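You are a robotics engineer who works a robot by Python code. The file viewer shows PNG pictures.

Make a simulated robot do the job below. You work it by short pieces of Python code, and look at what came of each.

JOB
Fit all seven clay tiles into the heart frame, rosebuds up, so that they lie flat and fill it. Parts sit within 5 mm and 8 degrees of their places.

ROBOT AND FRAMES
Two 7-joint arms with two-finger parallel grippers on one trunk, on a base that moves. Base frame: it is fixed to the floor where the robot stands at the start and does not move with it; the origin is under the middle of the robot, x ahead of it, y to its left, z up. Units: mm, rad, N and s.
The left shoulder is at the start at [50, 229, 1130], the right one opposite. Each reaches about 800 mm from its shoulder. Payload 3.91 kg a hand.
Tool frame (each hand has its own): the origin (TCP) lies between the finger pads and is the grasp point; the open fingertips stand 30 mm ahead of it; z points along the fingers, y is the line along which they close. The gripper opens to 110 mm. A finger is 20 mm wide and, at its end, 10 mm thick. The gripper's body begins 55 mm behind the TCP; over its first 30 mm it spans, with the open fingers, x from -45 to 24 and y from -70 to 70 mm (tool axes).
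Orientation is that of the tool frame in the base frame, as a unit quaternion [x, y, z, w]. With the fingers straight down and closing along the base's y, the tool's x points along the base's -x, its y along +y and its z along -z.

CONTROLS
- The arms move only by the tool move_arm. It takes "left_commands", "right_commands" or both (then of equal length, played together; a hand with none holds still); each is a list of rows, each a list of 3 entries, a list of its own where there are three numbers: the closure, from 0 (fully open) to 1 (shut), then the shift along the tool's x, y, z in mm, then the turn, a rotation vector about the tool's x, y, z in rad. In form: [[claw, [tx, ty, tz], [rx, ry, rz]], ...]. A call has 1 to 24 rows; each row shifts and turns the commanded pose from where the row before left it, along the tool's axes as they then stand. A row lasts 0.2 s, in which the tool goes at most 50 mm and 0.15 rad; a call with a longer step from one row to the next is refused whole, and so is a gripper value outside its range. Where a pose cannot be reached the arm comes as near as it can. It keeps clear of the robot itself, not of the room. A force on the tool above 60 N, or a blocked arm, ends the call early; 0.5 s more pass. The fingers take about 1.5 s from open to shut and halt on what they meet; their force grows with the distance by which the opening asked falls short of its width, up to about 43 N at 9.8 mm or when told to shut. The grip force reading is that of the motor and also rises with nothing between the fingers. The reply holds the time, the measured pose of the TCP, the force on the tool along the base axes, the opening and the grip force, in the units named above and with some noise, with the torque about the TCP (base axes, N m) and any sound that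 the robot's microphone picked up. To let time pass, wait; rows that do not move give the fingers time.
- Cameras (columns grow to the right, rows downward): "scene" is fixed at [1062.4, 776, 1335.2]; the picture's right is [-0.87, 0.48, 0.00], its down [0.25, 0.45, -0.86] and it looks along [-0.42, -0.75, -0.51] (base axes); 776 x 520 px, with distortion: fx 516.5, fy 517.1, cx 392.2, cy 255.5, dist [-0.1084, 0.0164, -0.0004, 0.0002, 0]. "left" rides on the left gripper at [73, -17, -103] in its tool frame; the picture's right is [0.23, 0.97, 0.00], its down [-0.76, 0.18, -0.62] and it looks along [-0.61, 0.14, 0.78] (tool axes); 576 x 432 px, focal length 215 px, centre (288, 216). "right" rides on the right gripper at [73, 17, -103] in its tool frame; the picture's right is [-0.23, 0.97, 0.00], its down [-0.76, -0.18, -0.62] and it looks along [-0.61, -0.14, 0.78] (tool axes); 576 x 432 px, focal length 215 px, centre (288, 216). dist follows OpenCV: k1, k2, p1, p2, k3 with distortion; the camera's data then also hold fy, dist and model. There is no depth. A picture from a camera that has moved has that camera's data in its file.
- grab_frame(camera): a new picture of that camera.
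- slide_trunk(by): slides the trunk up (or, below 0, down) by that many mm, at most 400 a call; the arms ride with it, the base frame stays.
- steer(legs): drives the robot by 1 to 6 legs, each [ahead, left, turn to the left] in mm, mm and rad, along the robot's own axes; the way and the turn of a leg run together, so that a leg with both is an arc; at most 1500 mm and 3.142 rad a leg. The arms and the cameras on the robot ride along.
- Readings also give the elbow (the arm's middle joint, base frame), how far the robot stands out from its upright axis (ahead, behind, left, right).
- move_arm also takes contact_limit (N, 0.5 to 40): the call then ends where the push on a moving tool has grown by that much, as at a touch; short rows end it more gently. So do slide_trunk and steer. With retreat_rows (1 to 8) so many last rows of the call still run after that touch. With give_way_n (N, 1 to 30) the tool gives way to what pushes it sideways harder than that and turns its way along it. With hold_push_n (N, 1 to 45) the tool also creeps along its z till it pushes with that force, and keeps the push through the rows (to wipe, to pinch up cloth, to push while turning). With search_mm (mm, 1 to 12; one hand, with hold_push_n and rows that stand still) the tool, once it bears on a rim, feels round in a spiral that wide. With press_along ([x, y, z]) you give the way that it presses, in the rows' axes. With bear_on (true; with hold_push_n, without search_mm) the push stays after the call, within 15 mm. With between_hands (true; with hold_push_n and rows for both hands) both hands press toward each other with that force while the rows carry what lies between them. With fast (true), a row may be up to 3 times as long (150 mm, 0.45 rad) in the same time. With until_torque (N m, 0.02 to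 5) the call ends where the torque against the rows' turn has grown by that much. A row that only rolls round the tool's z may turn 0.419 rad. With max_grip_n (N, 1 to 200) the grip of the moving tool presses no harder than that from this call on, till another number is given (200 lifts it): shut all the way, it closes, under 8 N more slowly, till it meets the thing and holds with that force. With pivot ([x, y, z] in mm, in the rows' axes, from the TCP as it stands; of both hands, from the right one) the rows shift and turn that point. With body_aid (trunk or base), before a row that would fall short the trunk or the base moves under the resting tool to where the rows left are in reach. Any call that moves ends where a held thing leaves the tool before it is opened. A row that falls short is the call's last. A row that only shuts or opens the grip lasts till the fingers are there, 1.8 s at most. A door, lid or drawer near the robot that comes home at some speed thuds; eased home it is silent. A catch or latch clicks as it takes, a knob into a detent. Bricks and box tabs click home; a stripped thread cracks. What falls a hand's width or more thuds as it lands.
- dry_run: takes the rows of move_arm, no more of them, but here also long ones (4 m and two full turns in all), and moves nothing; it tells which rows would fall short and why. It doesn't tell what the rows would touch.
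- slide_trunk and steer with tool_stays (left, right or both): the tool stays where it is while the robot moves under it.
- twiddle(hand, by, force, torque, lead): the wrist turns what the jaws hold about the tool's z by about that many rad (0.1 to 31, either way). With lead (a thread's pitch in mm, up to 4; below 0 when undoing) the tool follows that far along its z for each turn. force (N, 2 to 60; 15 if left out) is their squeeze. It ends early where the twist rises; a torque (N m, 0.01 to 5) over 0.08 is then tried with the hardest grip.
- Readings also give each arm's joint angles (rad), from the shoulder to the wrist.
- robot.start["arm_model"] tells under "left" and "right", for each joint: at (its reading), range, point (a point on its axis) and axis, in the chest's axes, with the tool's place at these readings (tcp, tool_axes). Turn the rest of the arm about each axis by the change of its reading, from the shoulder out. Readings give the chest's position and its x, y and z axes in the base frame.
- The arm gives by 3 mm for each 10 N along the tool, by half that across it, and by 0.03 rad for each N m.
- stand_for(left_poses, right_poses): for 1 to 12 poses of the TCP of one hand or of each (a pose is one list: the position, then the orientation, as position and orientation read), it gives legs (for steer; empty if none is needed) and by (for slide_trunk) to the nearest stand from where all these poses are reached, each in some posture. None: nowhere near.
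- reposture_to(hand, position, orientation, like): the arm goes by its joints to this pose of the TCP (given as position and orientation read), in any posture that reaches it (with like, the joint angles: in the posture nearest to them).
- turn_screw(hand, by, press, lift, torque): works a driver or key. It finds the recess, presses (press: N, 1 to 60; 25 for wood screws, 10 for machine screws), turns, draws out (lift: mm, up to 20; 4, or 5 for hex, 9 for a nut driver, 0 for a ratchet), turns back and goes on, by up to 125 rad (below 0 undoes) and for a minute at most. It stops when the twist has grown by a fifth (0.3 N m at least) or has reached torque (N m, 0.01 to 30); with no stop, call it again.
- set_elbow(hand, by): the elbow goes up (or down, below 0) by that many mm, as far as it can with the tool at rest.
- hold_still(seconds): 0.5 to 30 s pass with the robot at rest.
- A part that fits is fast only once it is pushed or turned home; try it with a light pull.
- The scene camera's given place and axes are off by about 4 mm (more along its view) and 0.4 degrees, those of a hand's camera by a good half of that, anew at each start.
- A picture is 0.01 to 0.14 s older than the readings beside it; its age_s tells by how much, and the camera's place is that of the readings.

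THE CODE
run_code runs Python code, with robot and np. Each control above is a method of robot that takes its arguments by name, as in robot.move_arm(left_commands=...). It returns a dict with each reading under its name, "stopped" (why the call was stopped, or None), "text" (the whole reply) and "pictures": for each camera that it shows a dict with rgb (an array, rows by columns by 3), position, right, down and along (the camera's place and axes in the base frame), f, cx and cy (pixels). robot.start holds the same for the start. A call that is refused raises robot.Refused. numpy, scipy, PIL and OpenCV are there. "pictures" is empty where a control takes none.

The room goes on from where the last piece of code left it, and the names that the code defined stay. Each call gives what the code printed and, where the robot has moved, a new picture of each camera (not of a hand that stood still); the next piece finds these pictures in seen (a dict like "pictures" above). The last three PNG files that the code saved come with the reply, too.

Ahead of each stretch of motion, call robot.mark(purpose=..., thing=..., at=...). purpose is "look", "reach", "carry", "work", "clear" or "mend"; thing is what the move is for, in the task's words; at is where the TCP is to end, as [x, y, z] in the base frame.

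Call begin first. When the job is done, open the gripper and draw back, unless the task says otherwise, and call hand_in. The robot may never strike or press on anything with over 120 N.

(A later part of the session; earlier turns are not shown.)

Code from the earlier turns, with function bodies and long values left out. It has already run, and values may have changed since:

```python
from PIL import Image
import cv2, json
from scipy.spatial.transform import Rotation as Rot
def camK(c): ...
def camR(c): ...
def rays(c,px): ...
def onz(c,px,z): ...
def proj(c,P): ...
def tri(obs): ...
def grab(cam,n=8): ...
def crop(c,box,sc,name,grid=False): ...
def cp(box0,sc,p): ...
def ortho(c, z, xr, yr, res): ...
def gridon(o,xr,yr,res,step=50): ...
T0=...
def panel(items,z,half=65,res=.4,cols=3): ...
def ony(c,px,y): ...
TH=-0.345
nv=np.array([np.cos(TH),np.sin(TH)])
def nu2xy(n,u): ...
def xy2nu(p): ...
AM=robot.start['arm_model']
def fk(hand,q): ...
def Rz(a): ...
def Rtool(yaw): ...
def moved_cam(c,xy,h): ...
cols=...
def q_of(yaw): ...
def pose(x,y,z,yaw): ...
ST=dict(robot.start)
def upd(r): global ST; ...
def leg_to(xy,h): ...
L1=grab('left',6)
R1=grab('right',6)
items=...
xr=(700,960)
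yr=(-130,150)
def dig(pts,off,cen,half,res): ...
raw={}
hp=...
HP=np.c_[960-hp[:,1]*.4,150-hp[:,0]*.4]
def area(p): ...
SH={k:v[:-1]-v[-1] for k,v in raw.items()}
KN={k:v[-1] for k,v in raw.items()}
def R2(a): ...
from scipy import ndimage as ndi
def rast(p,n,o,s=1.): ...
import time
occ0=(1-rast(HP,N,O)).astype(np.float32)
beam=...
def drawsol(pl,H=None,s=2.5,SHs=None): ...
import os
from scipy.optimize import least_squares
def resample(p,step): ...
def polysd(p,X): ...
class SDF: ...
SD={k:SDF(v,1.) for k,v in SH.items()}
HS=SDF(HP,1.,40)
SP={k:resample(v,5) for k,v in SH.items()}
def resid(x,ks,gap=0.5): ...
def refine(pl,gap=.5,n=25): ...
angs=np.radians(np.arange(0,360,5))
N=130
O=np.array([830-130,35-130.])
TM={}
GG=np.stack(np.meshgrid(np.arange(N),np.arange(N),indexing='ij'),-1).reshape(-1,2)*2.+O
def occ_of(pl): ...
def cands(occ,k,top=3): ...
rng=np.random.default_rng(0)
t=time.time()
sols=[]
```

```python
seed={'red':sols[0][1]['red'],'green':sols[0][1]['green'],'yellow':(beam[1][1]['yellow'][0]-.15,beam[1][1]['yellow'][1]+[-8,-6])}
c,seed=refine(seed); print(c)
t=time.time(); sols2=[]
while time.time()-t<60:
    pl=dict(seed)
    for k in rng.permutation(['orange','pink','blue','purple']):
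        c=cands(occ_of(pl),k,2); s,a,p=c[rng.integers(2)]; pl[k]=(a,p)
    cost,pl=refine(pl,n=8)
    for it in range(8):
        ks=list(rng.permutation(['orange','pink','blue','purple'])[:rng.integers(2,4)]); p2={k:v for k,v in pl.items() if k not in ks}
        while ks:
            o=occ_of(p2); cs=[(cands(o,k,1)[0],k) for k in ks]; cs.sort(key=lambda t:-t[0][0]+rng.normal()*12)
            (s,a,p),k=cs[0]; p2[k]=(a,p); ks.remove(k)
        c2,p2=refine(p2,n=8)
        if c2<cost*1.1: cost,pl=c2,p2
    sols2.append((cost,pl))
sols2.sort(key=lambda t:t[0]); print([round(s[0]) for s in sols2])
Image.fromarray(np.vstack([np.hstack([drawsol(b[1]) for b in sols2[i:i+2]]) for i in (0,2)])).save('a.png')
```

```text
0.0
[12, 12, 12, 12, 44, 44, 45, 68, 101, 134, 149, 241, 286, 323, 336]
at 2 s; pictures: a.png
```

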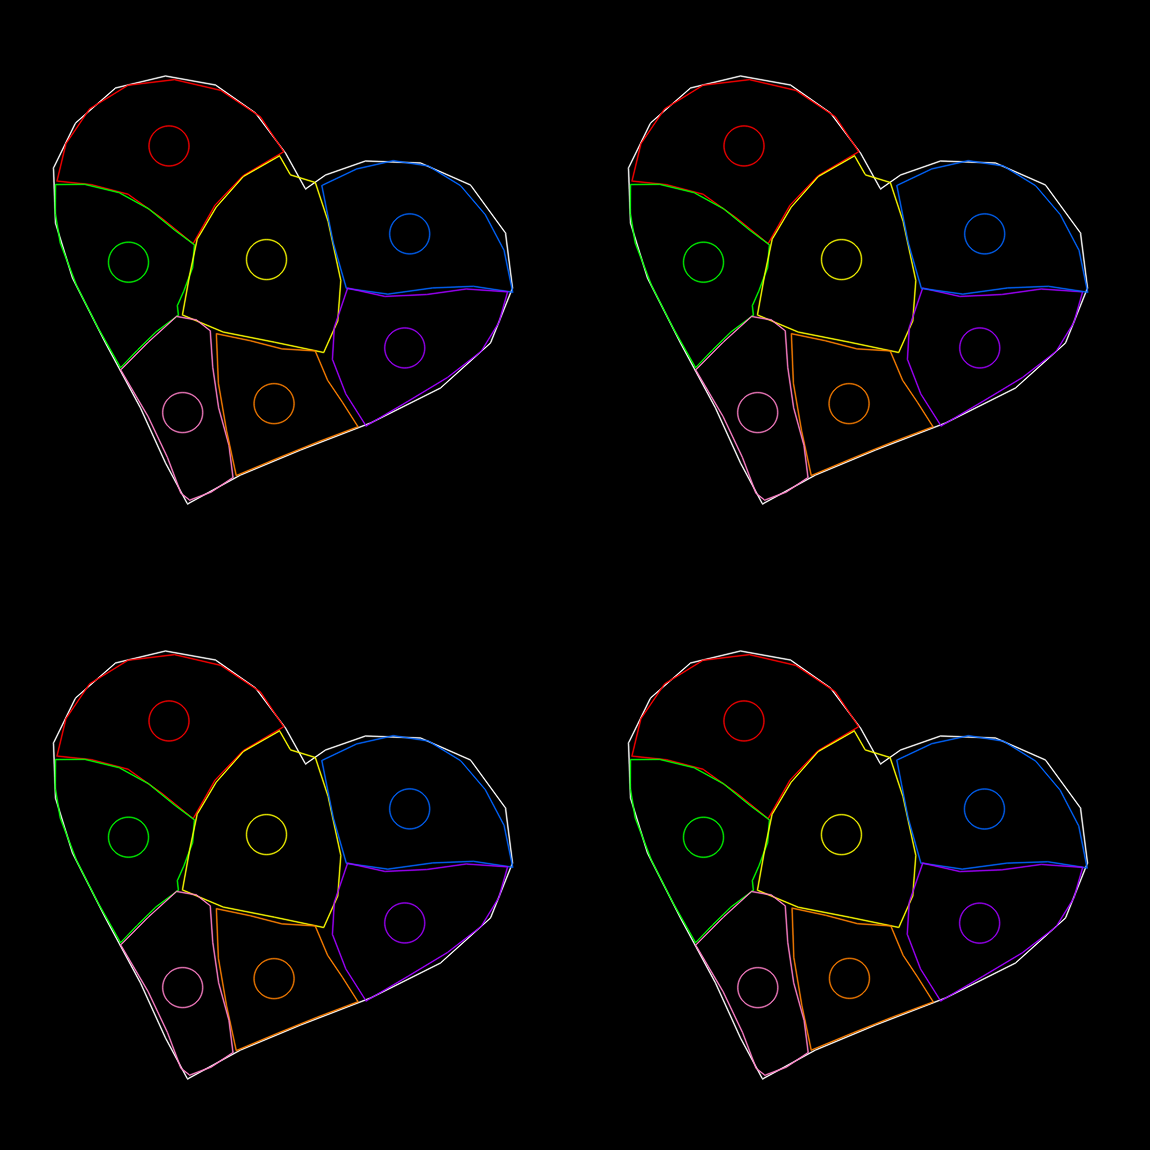

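```python
cost,SOL=refine(sols2[0][1],n=60)
wrap=lambda a:(a+np.pi)%(2*np.pi)-np.pi
for k,(a,p) in SOL.items(): print(k,KN[k].round(1),'->',p.round(1),round(np.degrees(wrap(a))))
def ik(hand,chest,Rc,P,Rt,q0,swz=None,w=0.002):
    lo,hi=np.array(AM[hand]['range']).T
    p=Rc.T@(np.array(P)-chest); Rl=Rc.T@Rt
    def f(q):
        t,R,pts,_=fk(hand,q)
        r=[*(t-p),*(Rot.from_matrix(R@Rl.T).as_rotvec()*200)]
        if swz is not None: r.append((pts[3][2]-swz)*.01)
        return np.r_[r,(q-q0)*w*100]
    s=least_squares(f,np.clip(q0,lo+1e-3,hi-1e-3),bounds=(lo,hi),max_nfev=60)
    t,R,pts,_=fk(hand,s.x)
    return s.x,np.linalg.norm(t-p),np.linalg.norm(Rot.from_matrix(R@Rl.T).as_rotvec()),pts@Rc.T+chest
def segd(a,b,c,d):
    s=np.linspace(0,1,25)[:,None]; A=a+(b-a)*s; B=c+(d-c)*s
    return np.linalg.norm(A[:,None]-B[None],axis=2).min()
for hand,ks in (('right',['pink','green','purple','blue']),('left',['orange','green','red','yellow'])):
  for k in ks:
    for nm,p in (('pick',KN[k]),('place',SOL[k][1])):
        ch=np.r_[nu2xy(330,240),1130]; sg=1 if hand=='left' else -1
        o=[]
        for swz in (0,100):
            q,e,er,pts=ik(hand,ch,Rz(TH),[*p,822],Rtool(TH+sg*1.5),np.array(ST[hand+'_joint angles'])+[0,0,0,0,0,0,1.],swz)
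            o.append(f"e{e:.1f} q{np.round(q,1)} elb{xy2nu(pts[3]).round()} {pts[3][2]:.0f} ll{segd(pts[3],pts[5],np.array([690,-175,800]),np.array([690,-175,1000])):.0f}")
        print(hand,k,nm,*o,sep=' | ')
```

```text
red [965.  264.8] -> [886.8  82.6] 128
green [ 556.1 -146.3] -> [840.3  98.8] -136
yellow [830.8 292. ] -> [841.4  43.6] -174
pink [ 444.7 -419. ] -> [780.2  77.1] -58
blue [ 798.5 -382. ] -> [851.6 -13.7] 140
purple [ 726.6 -536.6] -> [806.  -11.7] -114
orange [592.    0.6] -> [783.7  40.6] -58
right | pink | pick | e0.0 q[ 1.5  1.9 -1.9  2.1 -1.8  1.2 -1.4] elb[ 287. -285.] 1131 ll346 | e0.0 q[ 0.4  1.9 -1.2  2.1 -1.6  0.8 -1.4] elb[ 348. -284.] 1221 ll346
right | pink | place | e0.0 q[ 1.6 -0.1 -2.   1.5 -1.5  1.2 -0.1] elb[687.  60.] 1128 ll116 | e0.1 q[ 1.8 -0.2 -2.2  1.5 -1.2  0.9 -0.2] elb[671. 100.] 1194 ll175
right | green | pick | e0.0 q[ 1.6  0.9 -2.2  2.5 -2.1  1.2  0. ] elb[ 579. -228.] 1126 ll137 | e0.0 q[ 1.9  0.7 -2.6  2.5 -2.   0.9  0.2] elb[ 616. -177.] 1204 ll137
right | green | place | e0.0 q[ 1.6 -0.3 -2.   1.1 -1.3  1.2 -0.3] elb[674. 112.] 1126 ll136 | e0.1 q[ 1.7 -0.4 -2.2  1.1 -1.1  1.  -0.4] elb[664. 134.] 1162 ll175
right | purple | pick | e0.0 q[ 1.6  0.9 -2.1  0.9 -1.2  1.2 -1.7] elb[ 587. -221.] 1119 ll314 | e0.0 q[ 1.7  0.8 -2.5  0.9 -0.9  1.  -1.8] elb[ 605. -202.] 1151 ll309
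right | purple | place | e0.0 q[ 1.6  0.1 -2.   1.5 -1.5  1.2 -0.3] elb[690.  -6.] 1128 ll88 | e0.0 q[ 1.8  0.  -2.2  1.5 -1.3  1.  -0.3] elb[687.  23.] 1178 ll121
right | blue | pick | e0.0 q[ 1.6  0.7 -2.   1.2 -1.4  1.2 -1.2] elb[ 620. -186.] 1126 ll215 | e0.0 q[ 1.8  0.6 -2.5  1.2 -1.   0.9 -1.3] elb[ 640. -152.] 1181 ll212
right | blue | place | e0.0 q[ 1.6  0.  -2.   1.3 -1.4  1.2 -0.4] elb[690.  23.] 1127 ll99 | e0.1 q[ 1.7 -0.1 -2.2  1.3 -1.1  1.  -0.5] elb[686.  49.] 1170 ll130
left | orange | pick | e0.0 q[ 1.6 -0.  -2.   2.1 -1.8  1.2  0.5] elb[690. 444.] 1129 ll201 | e0.0 q[ 1.9 -0.2 -2.2  2.1 -1.6  0.8  0.5] elb[662. 383.] 1227 ll201
left | orange | place | e0.0 q[ 1.6  0.4 -2.   1.8 -1.7  1.2 -0.2] elb[672. 575.] 1129 ll235 | e0.0 q[ 1.9  0.2 -2.3  1.8 -1.4  0.8 -0.2] elb[675. 523.] 1211 ll235
left | green | pick | e0.0 q[ 1.4 -0.4 -1.9  1.5 -1.7  1.3  0.3] elb[654. 330.] 1086 ll128 | e0.0 q[ 1.4 -0.4 -1.9  1.5 -1.7  1.3  0.3] elb[654. 330.] 1086 ll128
left | green | place | e0.0 q[ 1.6  0.6 -2.   1.8 -1.7  1.2 -0.4] elb[645. 631.] 1129 ll313 | e0.0 q[ 1.9  0.4 -2.4  1.8 -1.4  0.8 -0.4] elb[659. 575.] 1216 ll313
left | red | pick | e0.0 q[ 1.6  0.9 -2.   1.5 -1.5  1.2 -1.1] elb[576. 710.] 1128 ll519 | e0.0 q[ 1.9  0.8 -2.6  1.5 -1.2  0.9 -1.1] elb[604. 673.] 1198 ll519
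left | red | place | e0.0 q[ 1.6  0.5 -2.   1.6 -1.6  1.2 -0.6] elb[657. 611.] 1129 ll324 | e0.0 q[ 1.9  0.3 -2.5  1.6 -1.2  0.8 -0.7] elb[667. 553.] 1213 ll324
left | yellow | pick | e0.0 q[ 1.6  1.3 -2.1  2.1 -1.8  1.2 -0.8] elb[493. 758.] 1128 ll488 | e0.0 q[ 2.   1.1 -2.6  2.1 -1.7  1.  -0.7] elb[519. 742.] 1181 ll488
left | yellow | place | e0.0 q[ 1.6  0.4 -2.   1.7 -1.6  1.2 -0.4] elb[670. 581.] 1129 ll266 | e0.0 q[ 1.9  0.3 -2.4  1.7 -1.3  0.9 -0.4] elb[675. 535.] 1202 ll266
at 2 s; pictures: none, as the robot has not moved
```

```python
S1=grab('scene',6)
crop(L1,(0,80,220,220),6,'a.png'); crop(R1,(240,100,460,240),6,'b.png'); crop(S1,(270,130,370,260),9,'c.png')
```

```text
at 2 s; pictures: a.png, b.png, c.png
```

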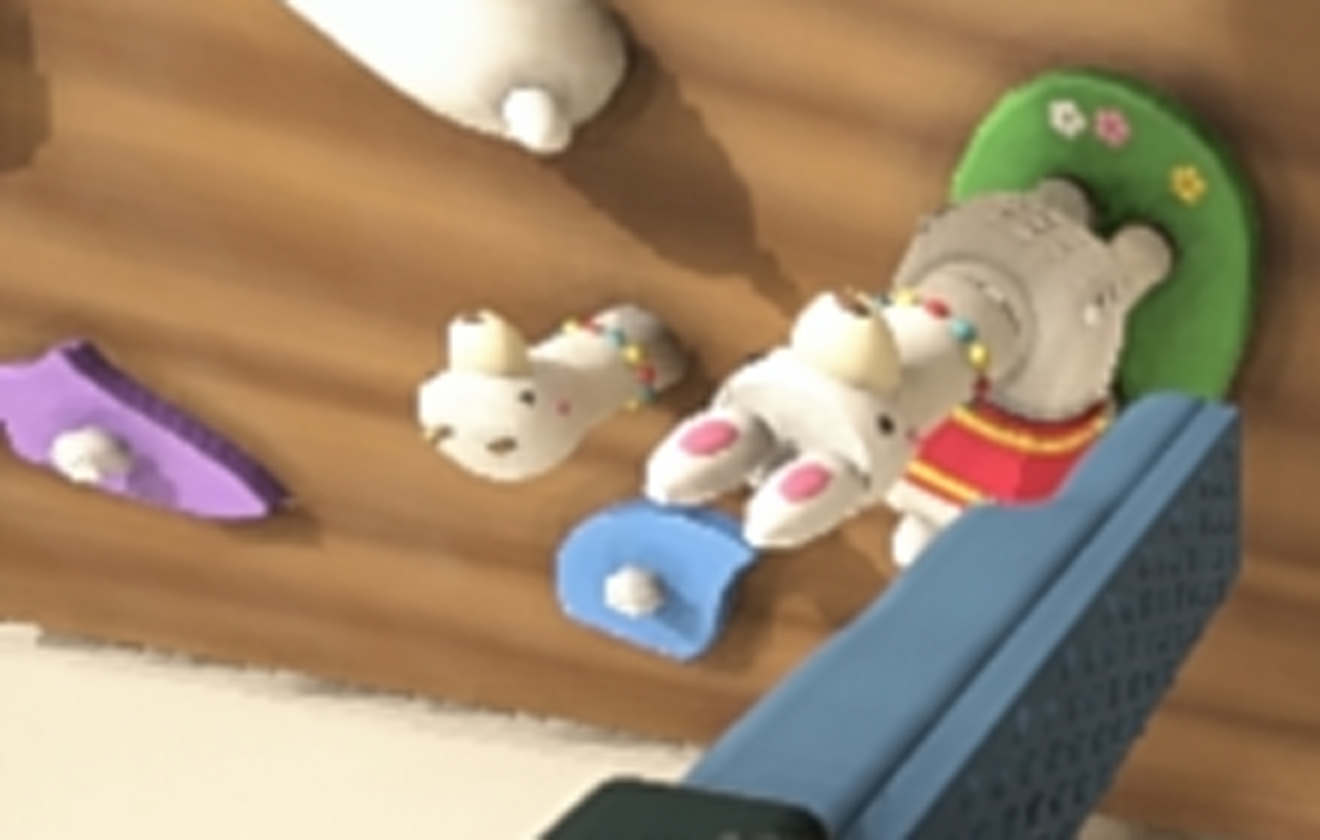

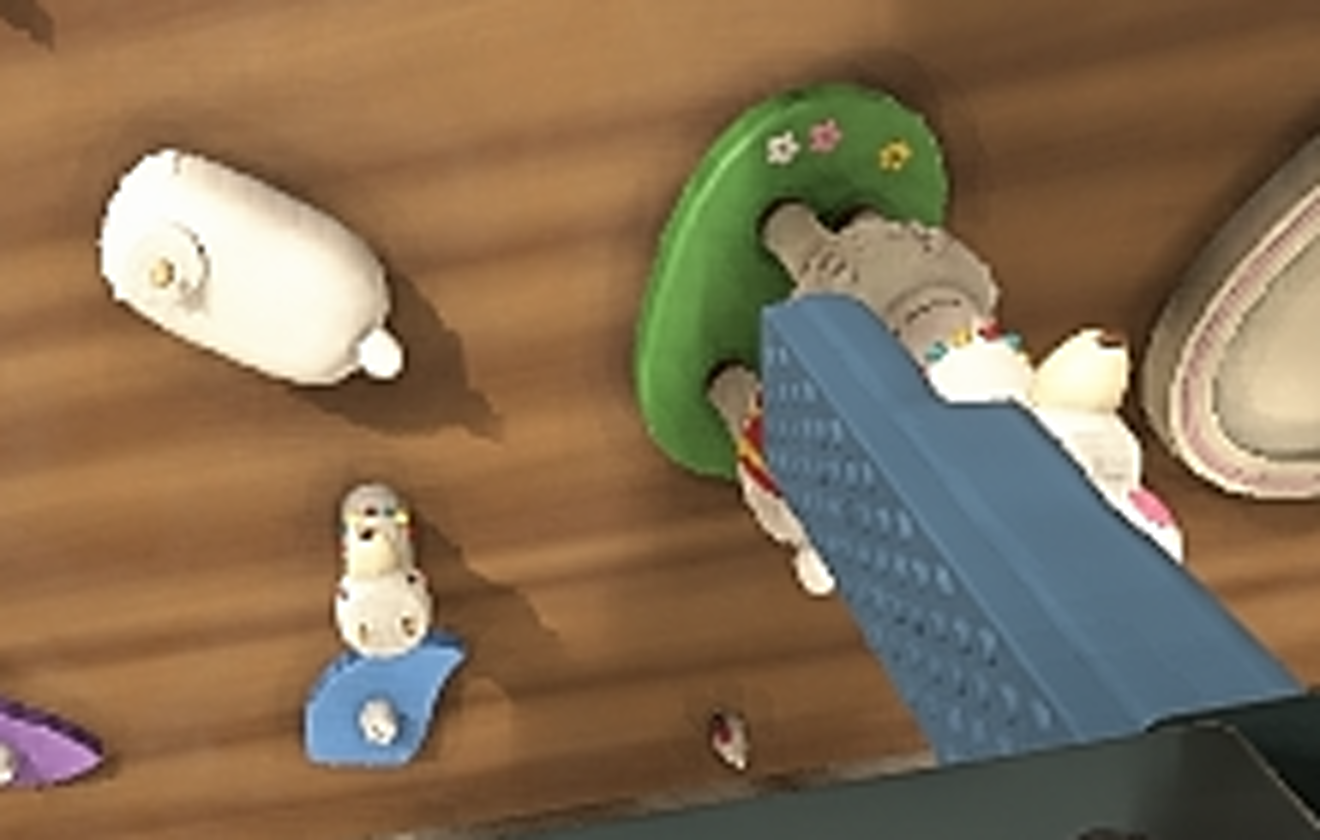

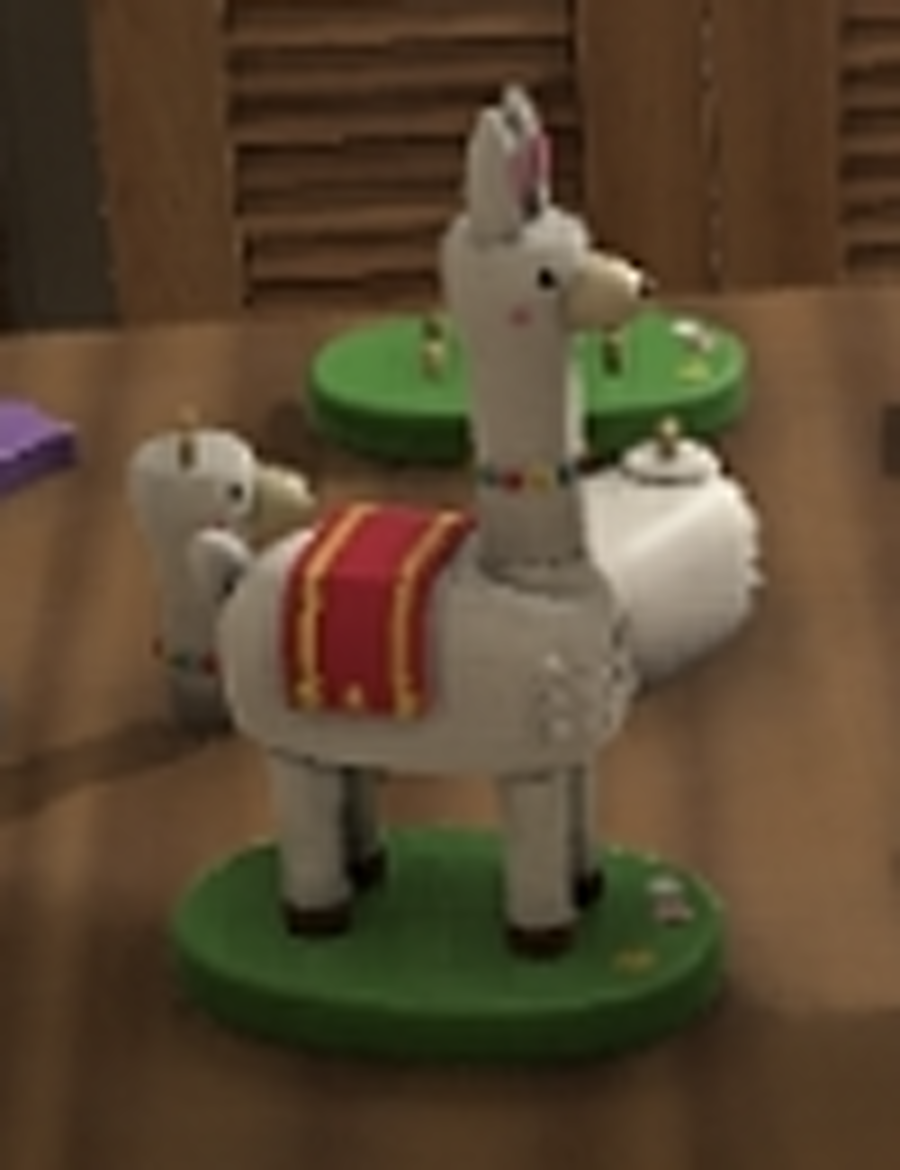

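```python
l=lambda p:(L1,cp((0,80),6,p)); rr=lambda p:(R1,cp((240,100),6,p)); ss=lambda p:(S1,cp((270,130),9,p))
for nm,o in (('ear near',[l((752,535)),ss((492,105))]),('ear far',[l((650,490)),ss((513,88))]),('nose',[l((850,300)),rr((1110,338)),ss((645,288))]),('tail',[l((910,550)),rr((818,580)),ss((215,540))]),
  ('head peg1',[l((495,447)),rr((410,633)),ss((186,440))]),('head peg2',[l((428,437)),rr((365,640)),ss((186,412))]),('head nose',[l((476,317)),rr((367,533)),ss((310,497))]),('body peg',[rr((161,273)),ss((668,425))]),
  ('flower',[l((1187,184)),rr((895,156)),ss((634,958))]),('flower w',[l((1066,119)),rr((782,148)),ss((665,885))])):
    P,e=tri(o); print(nm,P.round(),xy2nu(P).round(),e)
for c,p in (l((300,680)),l((650,742)),rr((800,790))): print('wall',xy2nu(onz(c,[p],778)[0]))
```

```text
ear near [ 700. -145. 1010.] [708. 100.] [array([-2.3,  4.5]), array([2.2, 1.9])]
ear far [ 689. -159. 1008.] [703.  83.] [array([-2.2,  4.2]), array([2. , 1.7])]
nose [ 670. -135.  965.] [676.  99.] [array([-3.2,  2.7]), array([1.1, 0.8]), array([2.1, 2. ])]
tail [ 753. -204.  895.] [778.  63.] [array([-2.3,  2.3]), array([0.6, 0.8]), array([2.3, 2.2])]
head peg1 [ 720. -326.  870.] [788. -64.] [array([-2.2,  2.5]), array([0.2, 0.9]), array([2.3, 2.1])]
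head peg2 [ 714. -341.  871.] [787. -80.] [array([-1.8,  2.3]), array([0.2, 1.4]), array([2.5, 2.1])]
head nose [ 689. -324.  849.] [758. -72.] [array([-1.6,  2.2]), array([0.2, 0.7]), array([2. , 1.5])]
body peg [ 582. -332.  848.] [ 660. -116.] [array([0.1, 2.4]), array([1.6, 0.6])]
flower [ 685. -126.  804.] [688. 113.] [array([-1.8,  1.9]), array([0.7, 0.4]), array([2.1, 1.3])]
flower w [ 664. -155.  804.] [677.  78.] [array([-2.1,  1.8]), array([0.8, 0.5]), array([2.1, 1.4])]
wall [ 968.45759162 -251.3142632 ]
wall [ 969.23494007 -120.0375194 ]
wall [981.8050345   94.09600075]
at 2 s; pictures: none, as the robot has not moved
```

```python
LL=[(np.array([695,-152,900.]),np.array([695,-152,1000.]),18),(np.array([690,-150,875.]),np.array([740,-195,875.]),35)]
def clear_arm(pts):
    m=1e9
    for a,b,r in LL:
        s=np.linspace(0,1,30)[:,None]; B=a+(b-a)*s
        for p,q,r0,r1 in ((pts[1],pts[3],65,65),(pts[3],pts[5],62,48)):
            A=p+(q-p)*s; d=np.linalg.norm(A[:,None]-B[None],axis=2).min(1)-r-(r0+(r1-r0)*s[:,0]); m=min(m,d.min())
    return m
def evalstand(n,u,dh,dz,jobs):
    ch=np.r_[nu2xy(n,u),1130+dz]; out=[]
    for hand,k,nm in jobs:
        p=KN[k] if nm=='pick' else SOL[k][1]; sg=1 if hand=='left' else -1; best=[]
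        for swz in (-40,40,120):
            q,e,er,pts=ik(hand,ch,Rz(TH+dh),[*p,822],Rtool(TH+sg*1.5),np.array([1.7,.3,-2.1,1.5,-1.4,1.,-.4]),swz,w=0.0005)
            lo,hi=np.array(AM[hand]['range']).T
            best.append(f"{'X' if e>1 else ' '}z{pts[3][2]:.0f} c{clear_arm(pts):.0f} m{np.minimum(q-lo,hi-q)[:4].min():.2f}")
        print('  ',hand[0],k,nm,*best,sep=' | ')
jobs=[('right','purple','pick'),('right','purple','place'),('right','blue','place'),('right','pink','place'),('right','green','pick'),('right','green','place'),('left','orange','pick'),('left','red','pick')]
for st in ((325,235,0,50),(320,260,.15,50),(320,260,.15,90)):
    print(st); evalstand(*st,jobs)
```

```text
(325, 235, 0, 50)
   | r | purple | pick |  z1140 c246 m0.50 |  z1167 c239 m0.01 |  z1167 c239 m0.00
   | r | purple | place |  z1140 c14 m0.48 |  z1209 c54 m0.21 |  z1234 c70 m0.05
   | r | blue | place |  z1140 c25 m0.37 |  z1195 c64 m0.17 |  z1212 c77 m0.01
   | r | pink | place |  z1140 c41 m0.26 |  z1216 c104 m0.07 |  z1231 c118 m0.00
   | r | green | pick |  z1140 c74 m0.13 |  z1212 c74 m0.00 |  z1212 c74 m0.00
   | r | green | place |  z1140 c65 m0.07 |  z1167 c92 m0.00 |  z1167 c92 m0.00
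   | l | orange | pick |  z1140 c118 m0.39 |  z1220 c118 m0.19 |  z1270 c118 m0.00
   | l | red | pick |  z1140 c431 m0.70 |  z1218 c431 m0.00 |  z1218 c431 m0.00
(320, 260, 0.15, 50)
   | r | purple | pick |  z1140 c226 m0.62 |  z1173 c221 m0.00 |  z1173 c221 m0.00
   | r | purple | place |  z1140 c16 m0.59 |  z1220 c61 m0.18 |  z1250 c78 m0.00
   | r | blue | place |  z1140 c29 m0.60 |  z1220 c80 m0.10 |  z1233 c90 m0.00
   | r | pink | place |  z1140 c39 m0.53 |  z1220 c104 m0.21 |  z1259 c136 m0.00
   | r | green | pick |  z1140 c74 m0.04 |  z1182 c74 m0.00 |  z1182 c74 m0.00
   | r | green | place |  z1140 c56 m0.38 |  z1218 c134 m0.08 |  z1228 c146 m0.00
   | l | orange | pick |  z1140 c118 m0.20 |  z1220 c118 m0.01 |  z1224 c118 m0.00
   | l | red | pick |  z1140 c431 m0.63 |  z1212 c431 m0.02 |  z1214 c431 m0.00
(320, 260, 0.15, 90)
   | r | purple | pick |  z1179 c223 m0.06 |  z1181 c222 m0.00 |  z1181 c222 m0.00
   | r | purple | place |  z1180 c39 m0.43 |  z1244 c75 m0.06 |  z1253 c80 m0.00
   | r | blue | place |  z1180 c54 m0.42 |  z1232 c89 m0.05 |  z1238 c93 m0.00
   | r | pink | place |  z1180 c71 m0.41 |  z1252 c130 m0.03 |  z1258 c135 m0.00
   | r | green | pick |  z1180 c74 m0.15 |  z1200 c74 m0.00 |  z1200 c74 m0.00
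   | r | green | place |  z1180 c96 m0.29 |  z1229 c146 m0.00 |  z1229 c146 m0.00
   | l | orange | pick |  z1180 c118 m0.12 |  z1222 c118 m0.00 |  z1222 c118 m0.00
   | l | red | pick |  z1180 c431 m0.42 |  z1223 c431 m0.00 |  z1223 c431 m0.00
at 2 s; pictures: none, as the robot has not moved
```

```python
HD=TH+0.13; xy=nu2xy(315,255); print(xy,leg_to(xy,HD))
robot.mark(purpose='reach',thing='clay tiles on the table',at=[float(v) for v in Rz(HD)@np.array([393,136,1126])+np.r_[xy,0]])
r=upd(robot.steer(legs=[leg_to(xy,HD)])); print(r['stopped'],r['robot x, y, heading'],r['chest position'])
if r['stopped'] is None:
    r=upd(robot.slide_trunk(by=70,tool_stays='both'))
print(r['text'])
L2=grab('left',6);R2c=grab('right',6);S2=grab('scene',4)
print(L2['position'],R2c['position'])
```

```text
[382.67892027 133.44228708] [93.94960774156534, 111.56235732986542, 0.12600000000000006]
None [388.0, 128.6, -0.216] [388.1, 128.1, 1130.2]
t: 5.4
left_position: [801.9, 176.1, 1125.7]
left_orientation: [0.108, 0.994, 0.0, -0.001]
left_contact_force: [-0.5, -0.7, 0.3]
left_torque: [0.02, -0.01, 0.02]
left_width: 110.1
left_grasp_force: 0.0
left_joint angles: [1.817, 0.7, -1.477, 1.953, -1.299, 1.731, -1.855]
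left_elbow: [762.1, 471.5, 1262.2]
right_position: [701.4, -146.5, 1122.8]
right_orientation: [0.108, 0.994, 0.0, 0.0]
right_contact_force: [0.7, 0.3, 0.1]
right_torque: [0.0, 0.03, 0.03]
right_width: 110.3
right_grasp_force: 0.0
right_joint angles: [1.613, 0.911, -1.215, 2.108, -1.34, 1.89, -1.902]
right_elbow: [536.6, -376.7, 1212.0]
trunk travel left (down, up): [-420.0, 83.0]
robot x, y, heading: [388.3, 128.8, -0.216]
stands out: [439.0, 295.0, 474.0, 528.0]
chest position: [387.9, 128.3, 1199.4]
chest axes: [[0.9767, -0.2145, 0.0], [0.2145, 0.9767, 0.0], [0.0, 0.0, 1.0]]
[ 727.3  172.6 1228.1] [ 634.1 -112.4 1224.8]
at 5 s; pictures: scene, right, left
```

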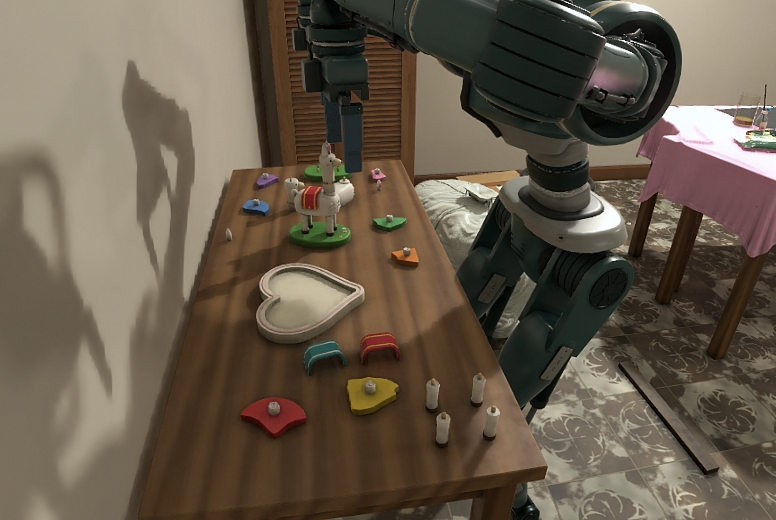

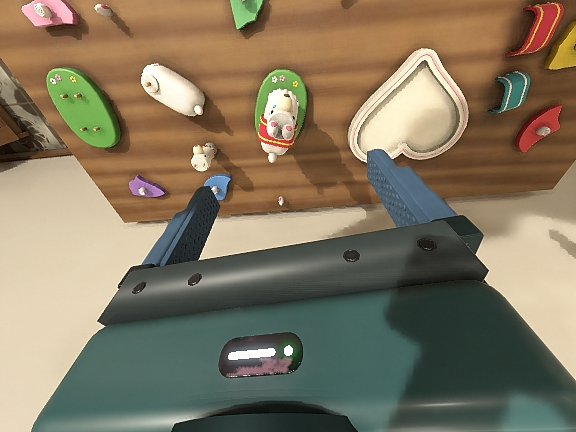

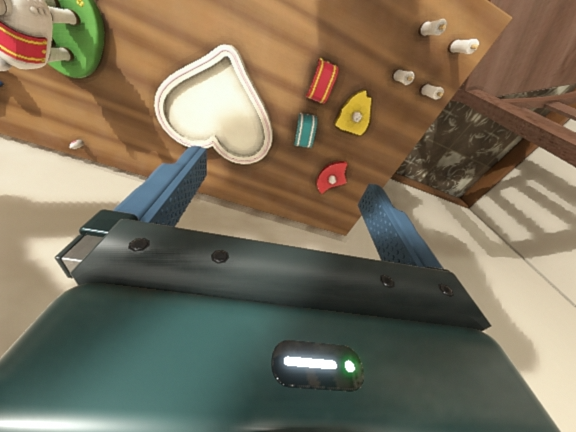

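```python
def nomcam(hand):
    s=robot.start['pictures'][hand]; 
    sg=1 if hand=='right' else -1
    pos=np.array([73.,17*sg,-103]); 
    # axes in tool frame from the FK pose at the start
    t,R,_,_=fk(hand,AM[hand]['at'])
    return pos,camR(s)@R, R.T@(s['position']-(t+np.array(robot.start['chest position'])))
for h in ('left','right'): print(h,nomcam(h))
for h,c in (('left',L2),('right',R2c)):
    pos,Rm,_=nomcam(h); cc=dict(c);cc['position']=pos;cc['right'],cc['down'],cc['along']=Rm
    print(h,proj(cc,[(10,55,30),(-10,55,30),(10,-55,30),(-10,-55,30),(10,65,30),(10,-65,30)]).round(1))
def tiles_img(specs,sc,name):
    ims=[cv2.resize(np.clip(c['rgb'],0,255).astype(np.uint8)[y:y+h,x:x+w],None,fx=sc,fy=sc,interpolation=cv2.INTER_CUBIC) for c,x,y,w,h in specs]
    Image.fromarray(np.vstack([np.hstack(ims[i:i+2]) for i in range(0,len(ims),2)])).save(name)
tiles_img([(R1,170,175,70,60),(R1,350,140,70,60),(L1,160,135,70,60),(L2,345,175,70,60)],9,'a.png')
```

```text
left (array([  73.,  -17., -103.]), array([[ 2.27139140e-01,  9.73863436e-01,  3.09474632e-04],
       [-7.61707592e-01,  1.77855077e-01, -6.23034319e-01],
       [-6.06804487e-01,  1.41278555e-01,  7.82195079e-01]]), array([  73.44328,  -19.16571, -102.14728]))
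right (array([  73.,   17., -103.]), array([[-0.22700589,  0.97389286, -0.00101361],
       [-0.76081033, -0.17798776, -0.62408974],
       [-0.60797695, -0.14090088,  0.78135201]]), array([  72.8,   15.6, -102.3]))
left [[366.8 184.8]
 [355.1 207.1]
 [207.4 150.5]
 [207.4 177.9]
 [379.7 187.6]
 [191.1 147. ]]
right [[368.5 150.2]
 [368.5 177.6]
 [209.  184.6]
 [220.8 206.8]
 [384.8 146.7]
 [196.1 187.3]]
at 5 s; pictures: a.png
```

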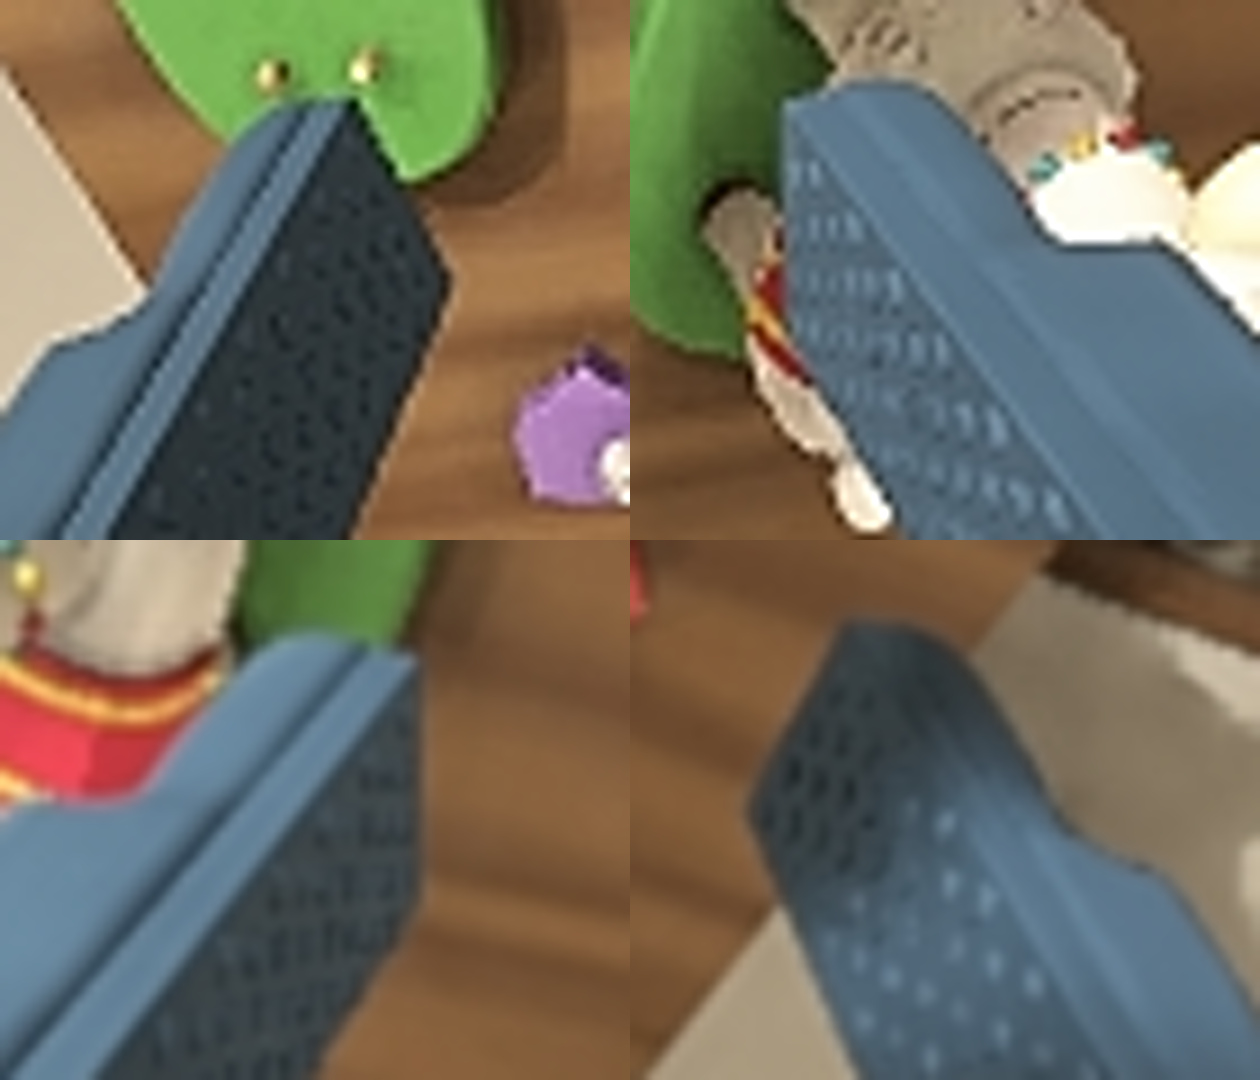

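```python
for i in range(4):
    r=robot.grab_frame(camera='right'); c=r['pictures']['right']
    print({k:v for k,v in r.items() if k in('t','right_position','right_orientation','left_position')},c['position'],c['right'],c['along'],c['age_s'], c['rgb'][100,100:103].tolist())
print(r['text'])
```

```text
{} [ 634.1 -112.4 1224.8] [ 0.4324  0.9018 -0.0012] [ 0.5624 -0.2706 -0.7813] 0.052 [[111, 158, 81], [73, 111, 46], [53, 81, 28]]
{} [ 634.1 -112.4 1224.8] [ 0.4324  0.9018 -0.0012] [ 0.5624 -0.2706 -0.7813] 0.052 [[117, 165, 87], [76, 114, 48], [55, 84, 28]]
{} [ 634.1 -112.4 1224.8] [ 0.4324  0.9018 -0.0012] [ 0.5624 -0.2706 -0.7813] 0.052 [[112, 158, 83], [73, 110, 46], [54, 81, 28]]
{} [ 634.1 -112.4 1224.8] [ 0.4324  0.9018 -0.0012] [ 0.5624 -0.2706 -0.7813] 0.052 [[124, 175, 93], [81, 122, 51], [60, 92, 32]]
taken
at 5 s; pictures: none, as the robot has not moved
```

```python
from scipy.interpolate import BSpline
D2R=np.pi/180
MOUNT={'right':np.array([73.,17,-103]),'left':np.array([73.,-17,-103])}
def measR(h): return Rot.from_quat(ST[h+'_orientation']).as_matrix()
def yaw_of(R): return np.arctan2(-R[1,0],-R[0,0])
CMD={'left':dict(p=np.array([802.1,174.8,1125.3]),yaw=-0.2162,cl=0.),'right':dict(p=np.array([701.6,-145.8,1122.3]),yaw=-0.2162,cl=0.)}
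def clos(w): return float(np.clip(1-w/110.,0,1))
def spline(W):
    W=np.array(W,float); n=len(W); k=min(3,n-1)
    t=np.r_[[0]*k,np.linspace(0,1,n-k+1),[1]*k]
    return BSpline(t,W,k)(np.linspace(0,1,600))
def timing(n,ramp=2.5):
    v=np.minimum(1,np.minimum((np.arange(n)+.8)/ramp,(n-np.arange(n)-.4)/ramp)); return np.cumsum(v)/v.sum()
def plan(h,W,n=None,vmax=46,wmax=.142,ramp=2.5):
    c=CMD[h]; P=spline([[*c['p'],c['yaw']]]+[list(w) for w in W])
    d=np.diff(P,axis=0); ds=np.maximum(np.linalg.norm(d[:,:3],axis=1)/vmax,abs(d[:,3])/wmax)+1e-9; s=np.r_[0,np.cumsum(ds)]
    if n is None:
        n=1
        while np.diff(np.r_[0,timing(n,ramp)]).max()*s[-1]>1: n+=1
    tt=timing(n,ramp)*s[-1]
    return np.array([np.interp(tt,s,P[:,i]) for i in range(4)]).T
def rows_of(h,Q,cl):
    p=CMD[h]['p'].copy(); y=CMD[h]['yaw']; rows=[]; cl=np.broadcast_to(cl,len(Q))
    for q,c in zip(Q,cl):
        rows.append([float(c),[float(v) for v in Rtool(y).T@(q[:3]-p)],[0.,0.,float(-(q[3]-y))]]); p=q[:3]; y=q[3]
    return rows
def nuw(n,u,z,yawdeg): return [*nu2xy(n,u),z,TH+yawdeg*D2R]
OBS={'neck':(np.array([695,-152,880.]),np.array([695,-152,995.]),22),'nose':(np.array([672,-136,965.]),np.array([690,-150,965.]),12),'body':(np.array([690,-150,875.]),np.array([740,-195,875.]),35),
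     'head2':(np.array([716,-333,780.]),np.array([716,-333,855.]),20),'body2':(np.array([582,-332,812.]),np.array([635,-290,812.]),36)}
def handpts(h,tile=False):
    pts=[]
    for xs,ys,zs in (((-12,12),(-70,70),(-55,30)),((-45,24),(-70,70),(-85,-55)),((-55,55),(-70,70),(-140,-85)),((-50,50),(-50,50),(-240,-140)),((50,100),(MOUNT[h][1]-25,MOUNT[h][1]+25),(-140,-85)))+((((-50,50),(-50,50),(33,47)),) if tile else ()):
        pts+=[(x,y,z) for x in np.linspace(*xs,5) for y in np.linspace(*ys,6) for z in np.linspace(*zs,5)]
    return np.array(pts)
def clearance(h,Q,tile=False):
    H=handpts(h,tile); out={k:1e9 for k in OBS}; out['wall']=1e9
    for q in Q:
        X=H@Rtool(q[3]).T+q[:3]
        for k,(a,b,r) in OBS.items():
            t=np.clip((X-a)@(b-a)/((b-a)@(b-a)),0,1); out[k]=min(out[k],np.linalg.norm(X-a-t[:,None]*(b-a),axis=1).min()-r)
        out['wall']=min(out['wall'],975-(X[:,:2]@nv).max())
    return {k:round(v) for k,v in out.items()}
def kw(QR,clR,QL,clL):
    a={}
    if QR is not None: a['right_commands']=rows_of('right',QR,clR)
    if QL is not None: a['left_commands']=rows_of('left',QL,clL)
    return a
def dry(QR=None,clR=0,QL=None,clL=0):
    r=robot.dry_run(**kw(QR,clR,QL,clL)); print(r['text']); return r
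LOG=[]
def go(QR=None,clR=None,QL=None,clL=None,**opt):
    clR=CMD['right']['cl'] if clR is None else clR; clL=CMD['left']['cl'] if clL is None else clL
    r=upd(robot.move_arm(**kw(QR,clR,QL,clL),**opt))
    for h,Q,cl in (('right',QR,clR),('left',QL,clL)):
        if Q is None: continue
        CMD[h]=dict(p=Q[-1][:3].copy(),yaw=Q[-1][3],cl=float(np.ravel(cl)[-1]))
        R=measR(h)
        print(h,'cmd',CMD[h]['p'].round(1),'err',(np.array(r[h+'_position'])-CMD[h]['p']).round(1),'rot',Rot.from_matrix(R@Rtool(CMD[h]['yaw']).T).as_rotvec().round(4),'F',r[h+'_contact_force'],'w',r[h+'_width'],r[h+'_grasp_force'],'q',r[h+'_joint angles'],'elb',xy2nu(r[h+'_elbow']).round(),r[h+'_elbow'][2])
    print('t',r['t'],'stopped',r['stopped'],'chest',r['chest position'],[l for l in r['text'].split('\n') if ':' not in l or 'sound' in l or 'heard' in l])
    LOG.append((dict(CMD),{k:v for k,v in r.items() if k!='pictures'}))
    return r
QR=plan('right',[nuw(640,-60,1125,-8),nuw(560,-241,1060,-28),[447,-417,885,TH-30*D2R]])
QL=plan('left',[nuw(740,520,1110,10),nuw(795,610,1030,12),nuw(795,610,905,12)],n=len(QR))
print(len(QR),clearance('right',QR),clearance('left',QL))
dry(QR,0,QL,0);
```

```text
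13 {'neck': 73, 'nose': 111, 'body': 177, 'head2': 193, 'body2': 62, 'wall': 209} {'neck': 276, 'nose': 291, 'body': 321, 'head2': 491, 'body2': 479, 'wall': 112}
every row is in reach
at 5 s; pictures: scene
```

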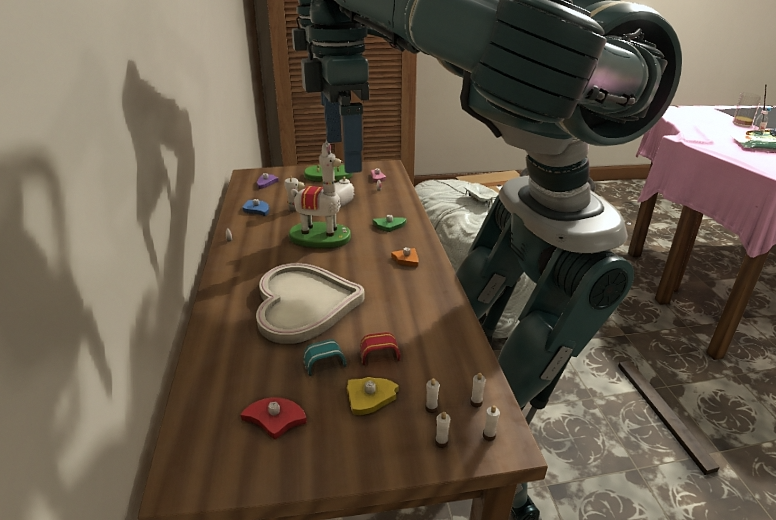

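```python
QL=plan('left',[nuw(760,500,1115,10),nuw(785,575,1065,12)],n=len(QR))
robot.mark(purpose='reach',thing='pink clay tile',at=[447,-417,885])
r=go(QR,0,QL,0)
R3=grab('right',8);L3=grab('left',8)
for h,c in (('right',R3),('left',L3)): print(h,(c['position']-Rtool(CMD[h]['yaw'])@MOUNT[h]-CMD[h]['p']).round(1))
```

```text
right cmd [ 447. -417.  885.] err [ 0.5 -0.9  0.7] rot [-0.0028  0.0035 -0.0005] F [0.6, 0.1, -0.9] w 110.3 0.0 q [1.459, 2.114, -1.957, 2.093, -1.775, 1.127, -2.473] elb [ 295. -262.] 1209.6
left cmd [ 933.2  275.6 1065. ] err [-1.3  1.7  0.5] rot [-0.0037  0.0043 -0.0005] F [-0.6, 0.4, 0.0] w 110.1 0.2 q [1.693, 0.857, -1.571, 1.593, -1.485, 1.66, -2.321] elb [531. 732.] 1227.0
t 8.3 stopped None chest [387.5, 127.8, 1200.4] []
right [ 1.  -0.   0.8]
left [0.7 2.  0.4]
at 8 s; pictures: scene, right, left
```

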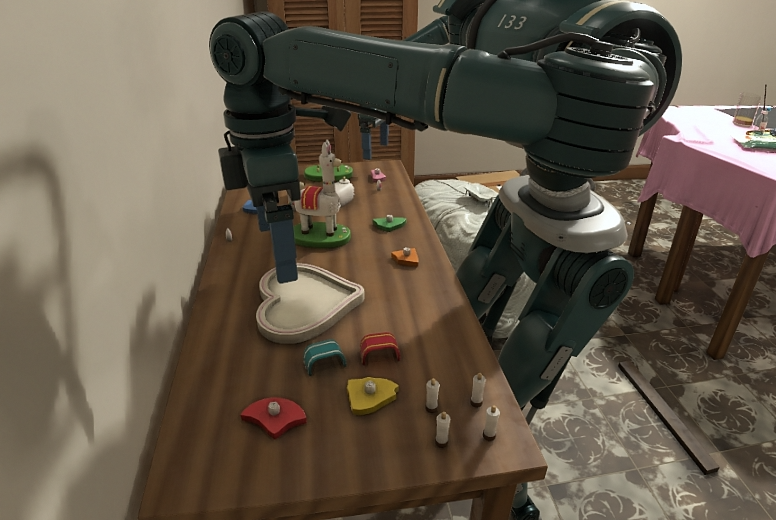

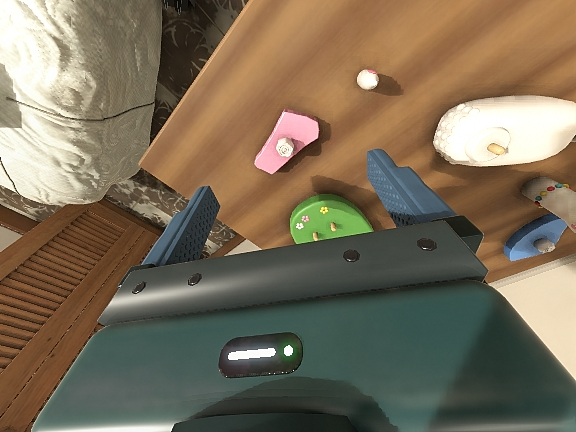

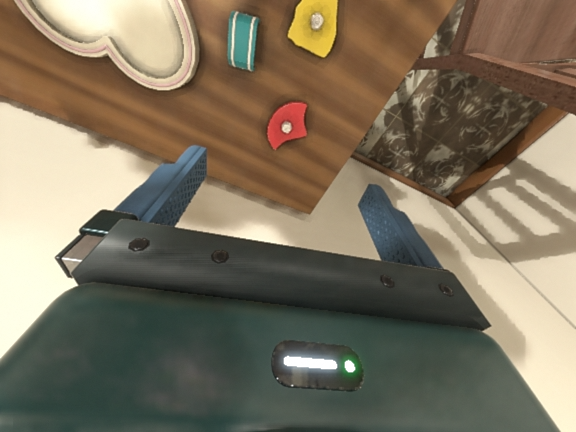

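```python
crop(R3,(240,95,340,190),10,'a.png'); crop(L3,(0,0,345,160),4,'b.png')
S3=grab('scene',4)
```

```text
at 8 s; pictures: a.png, b.png
```

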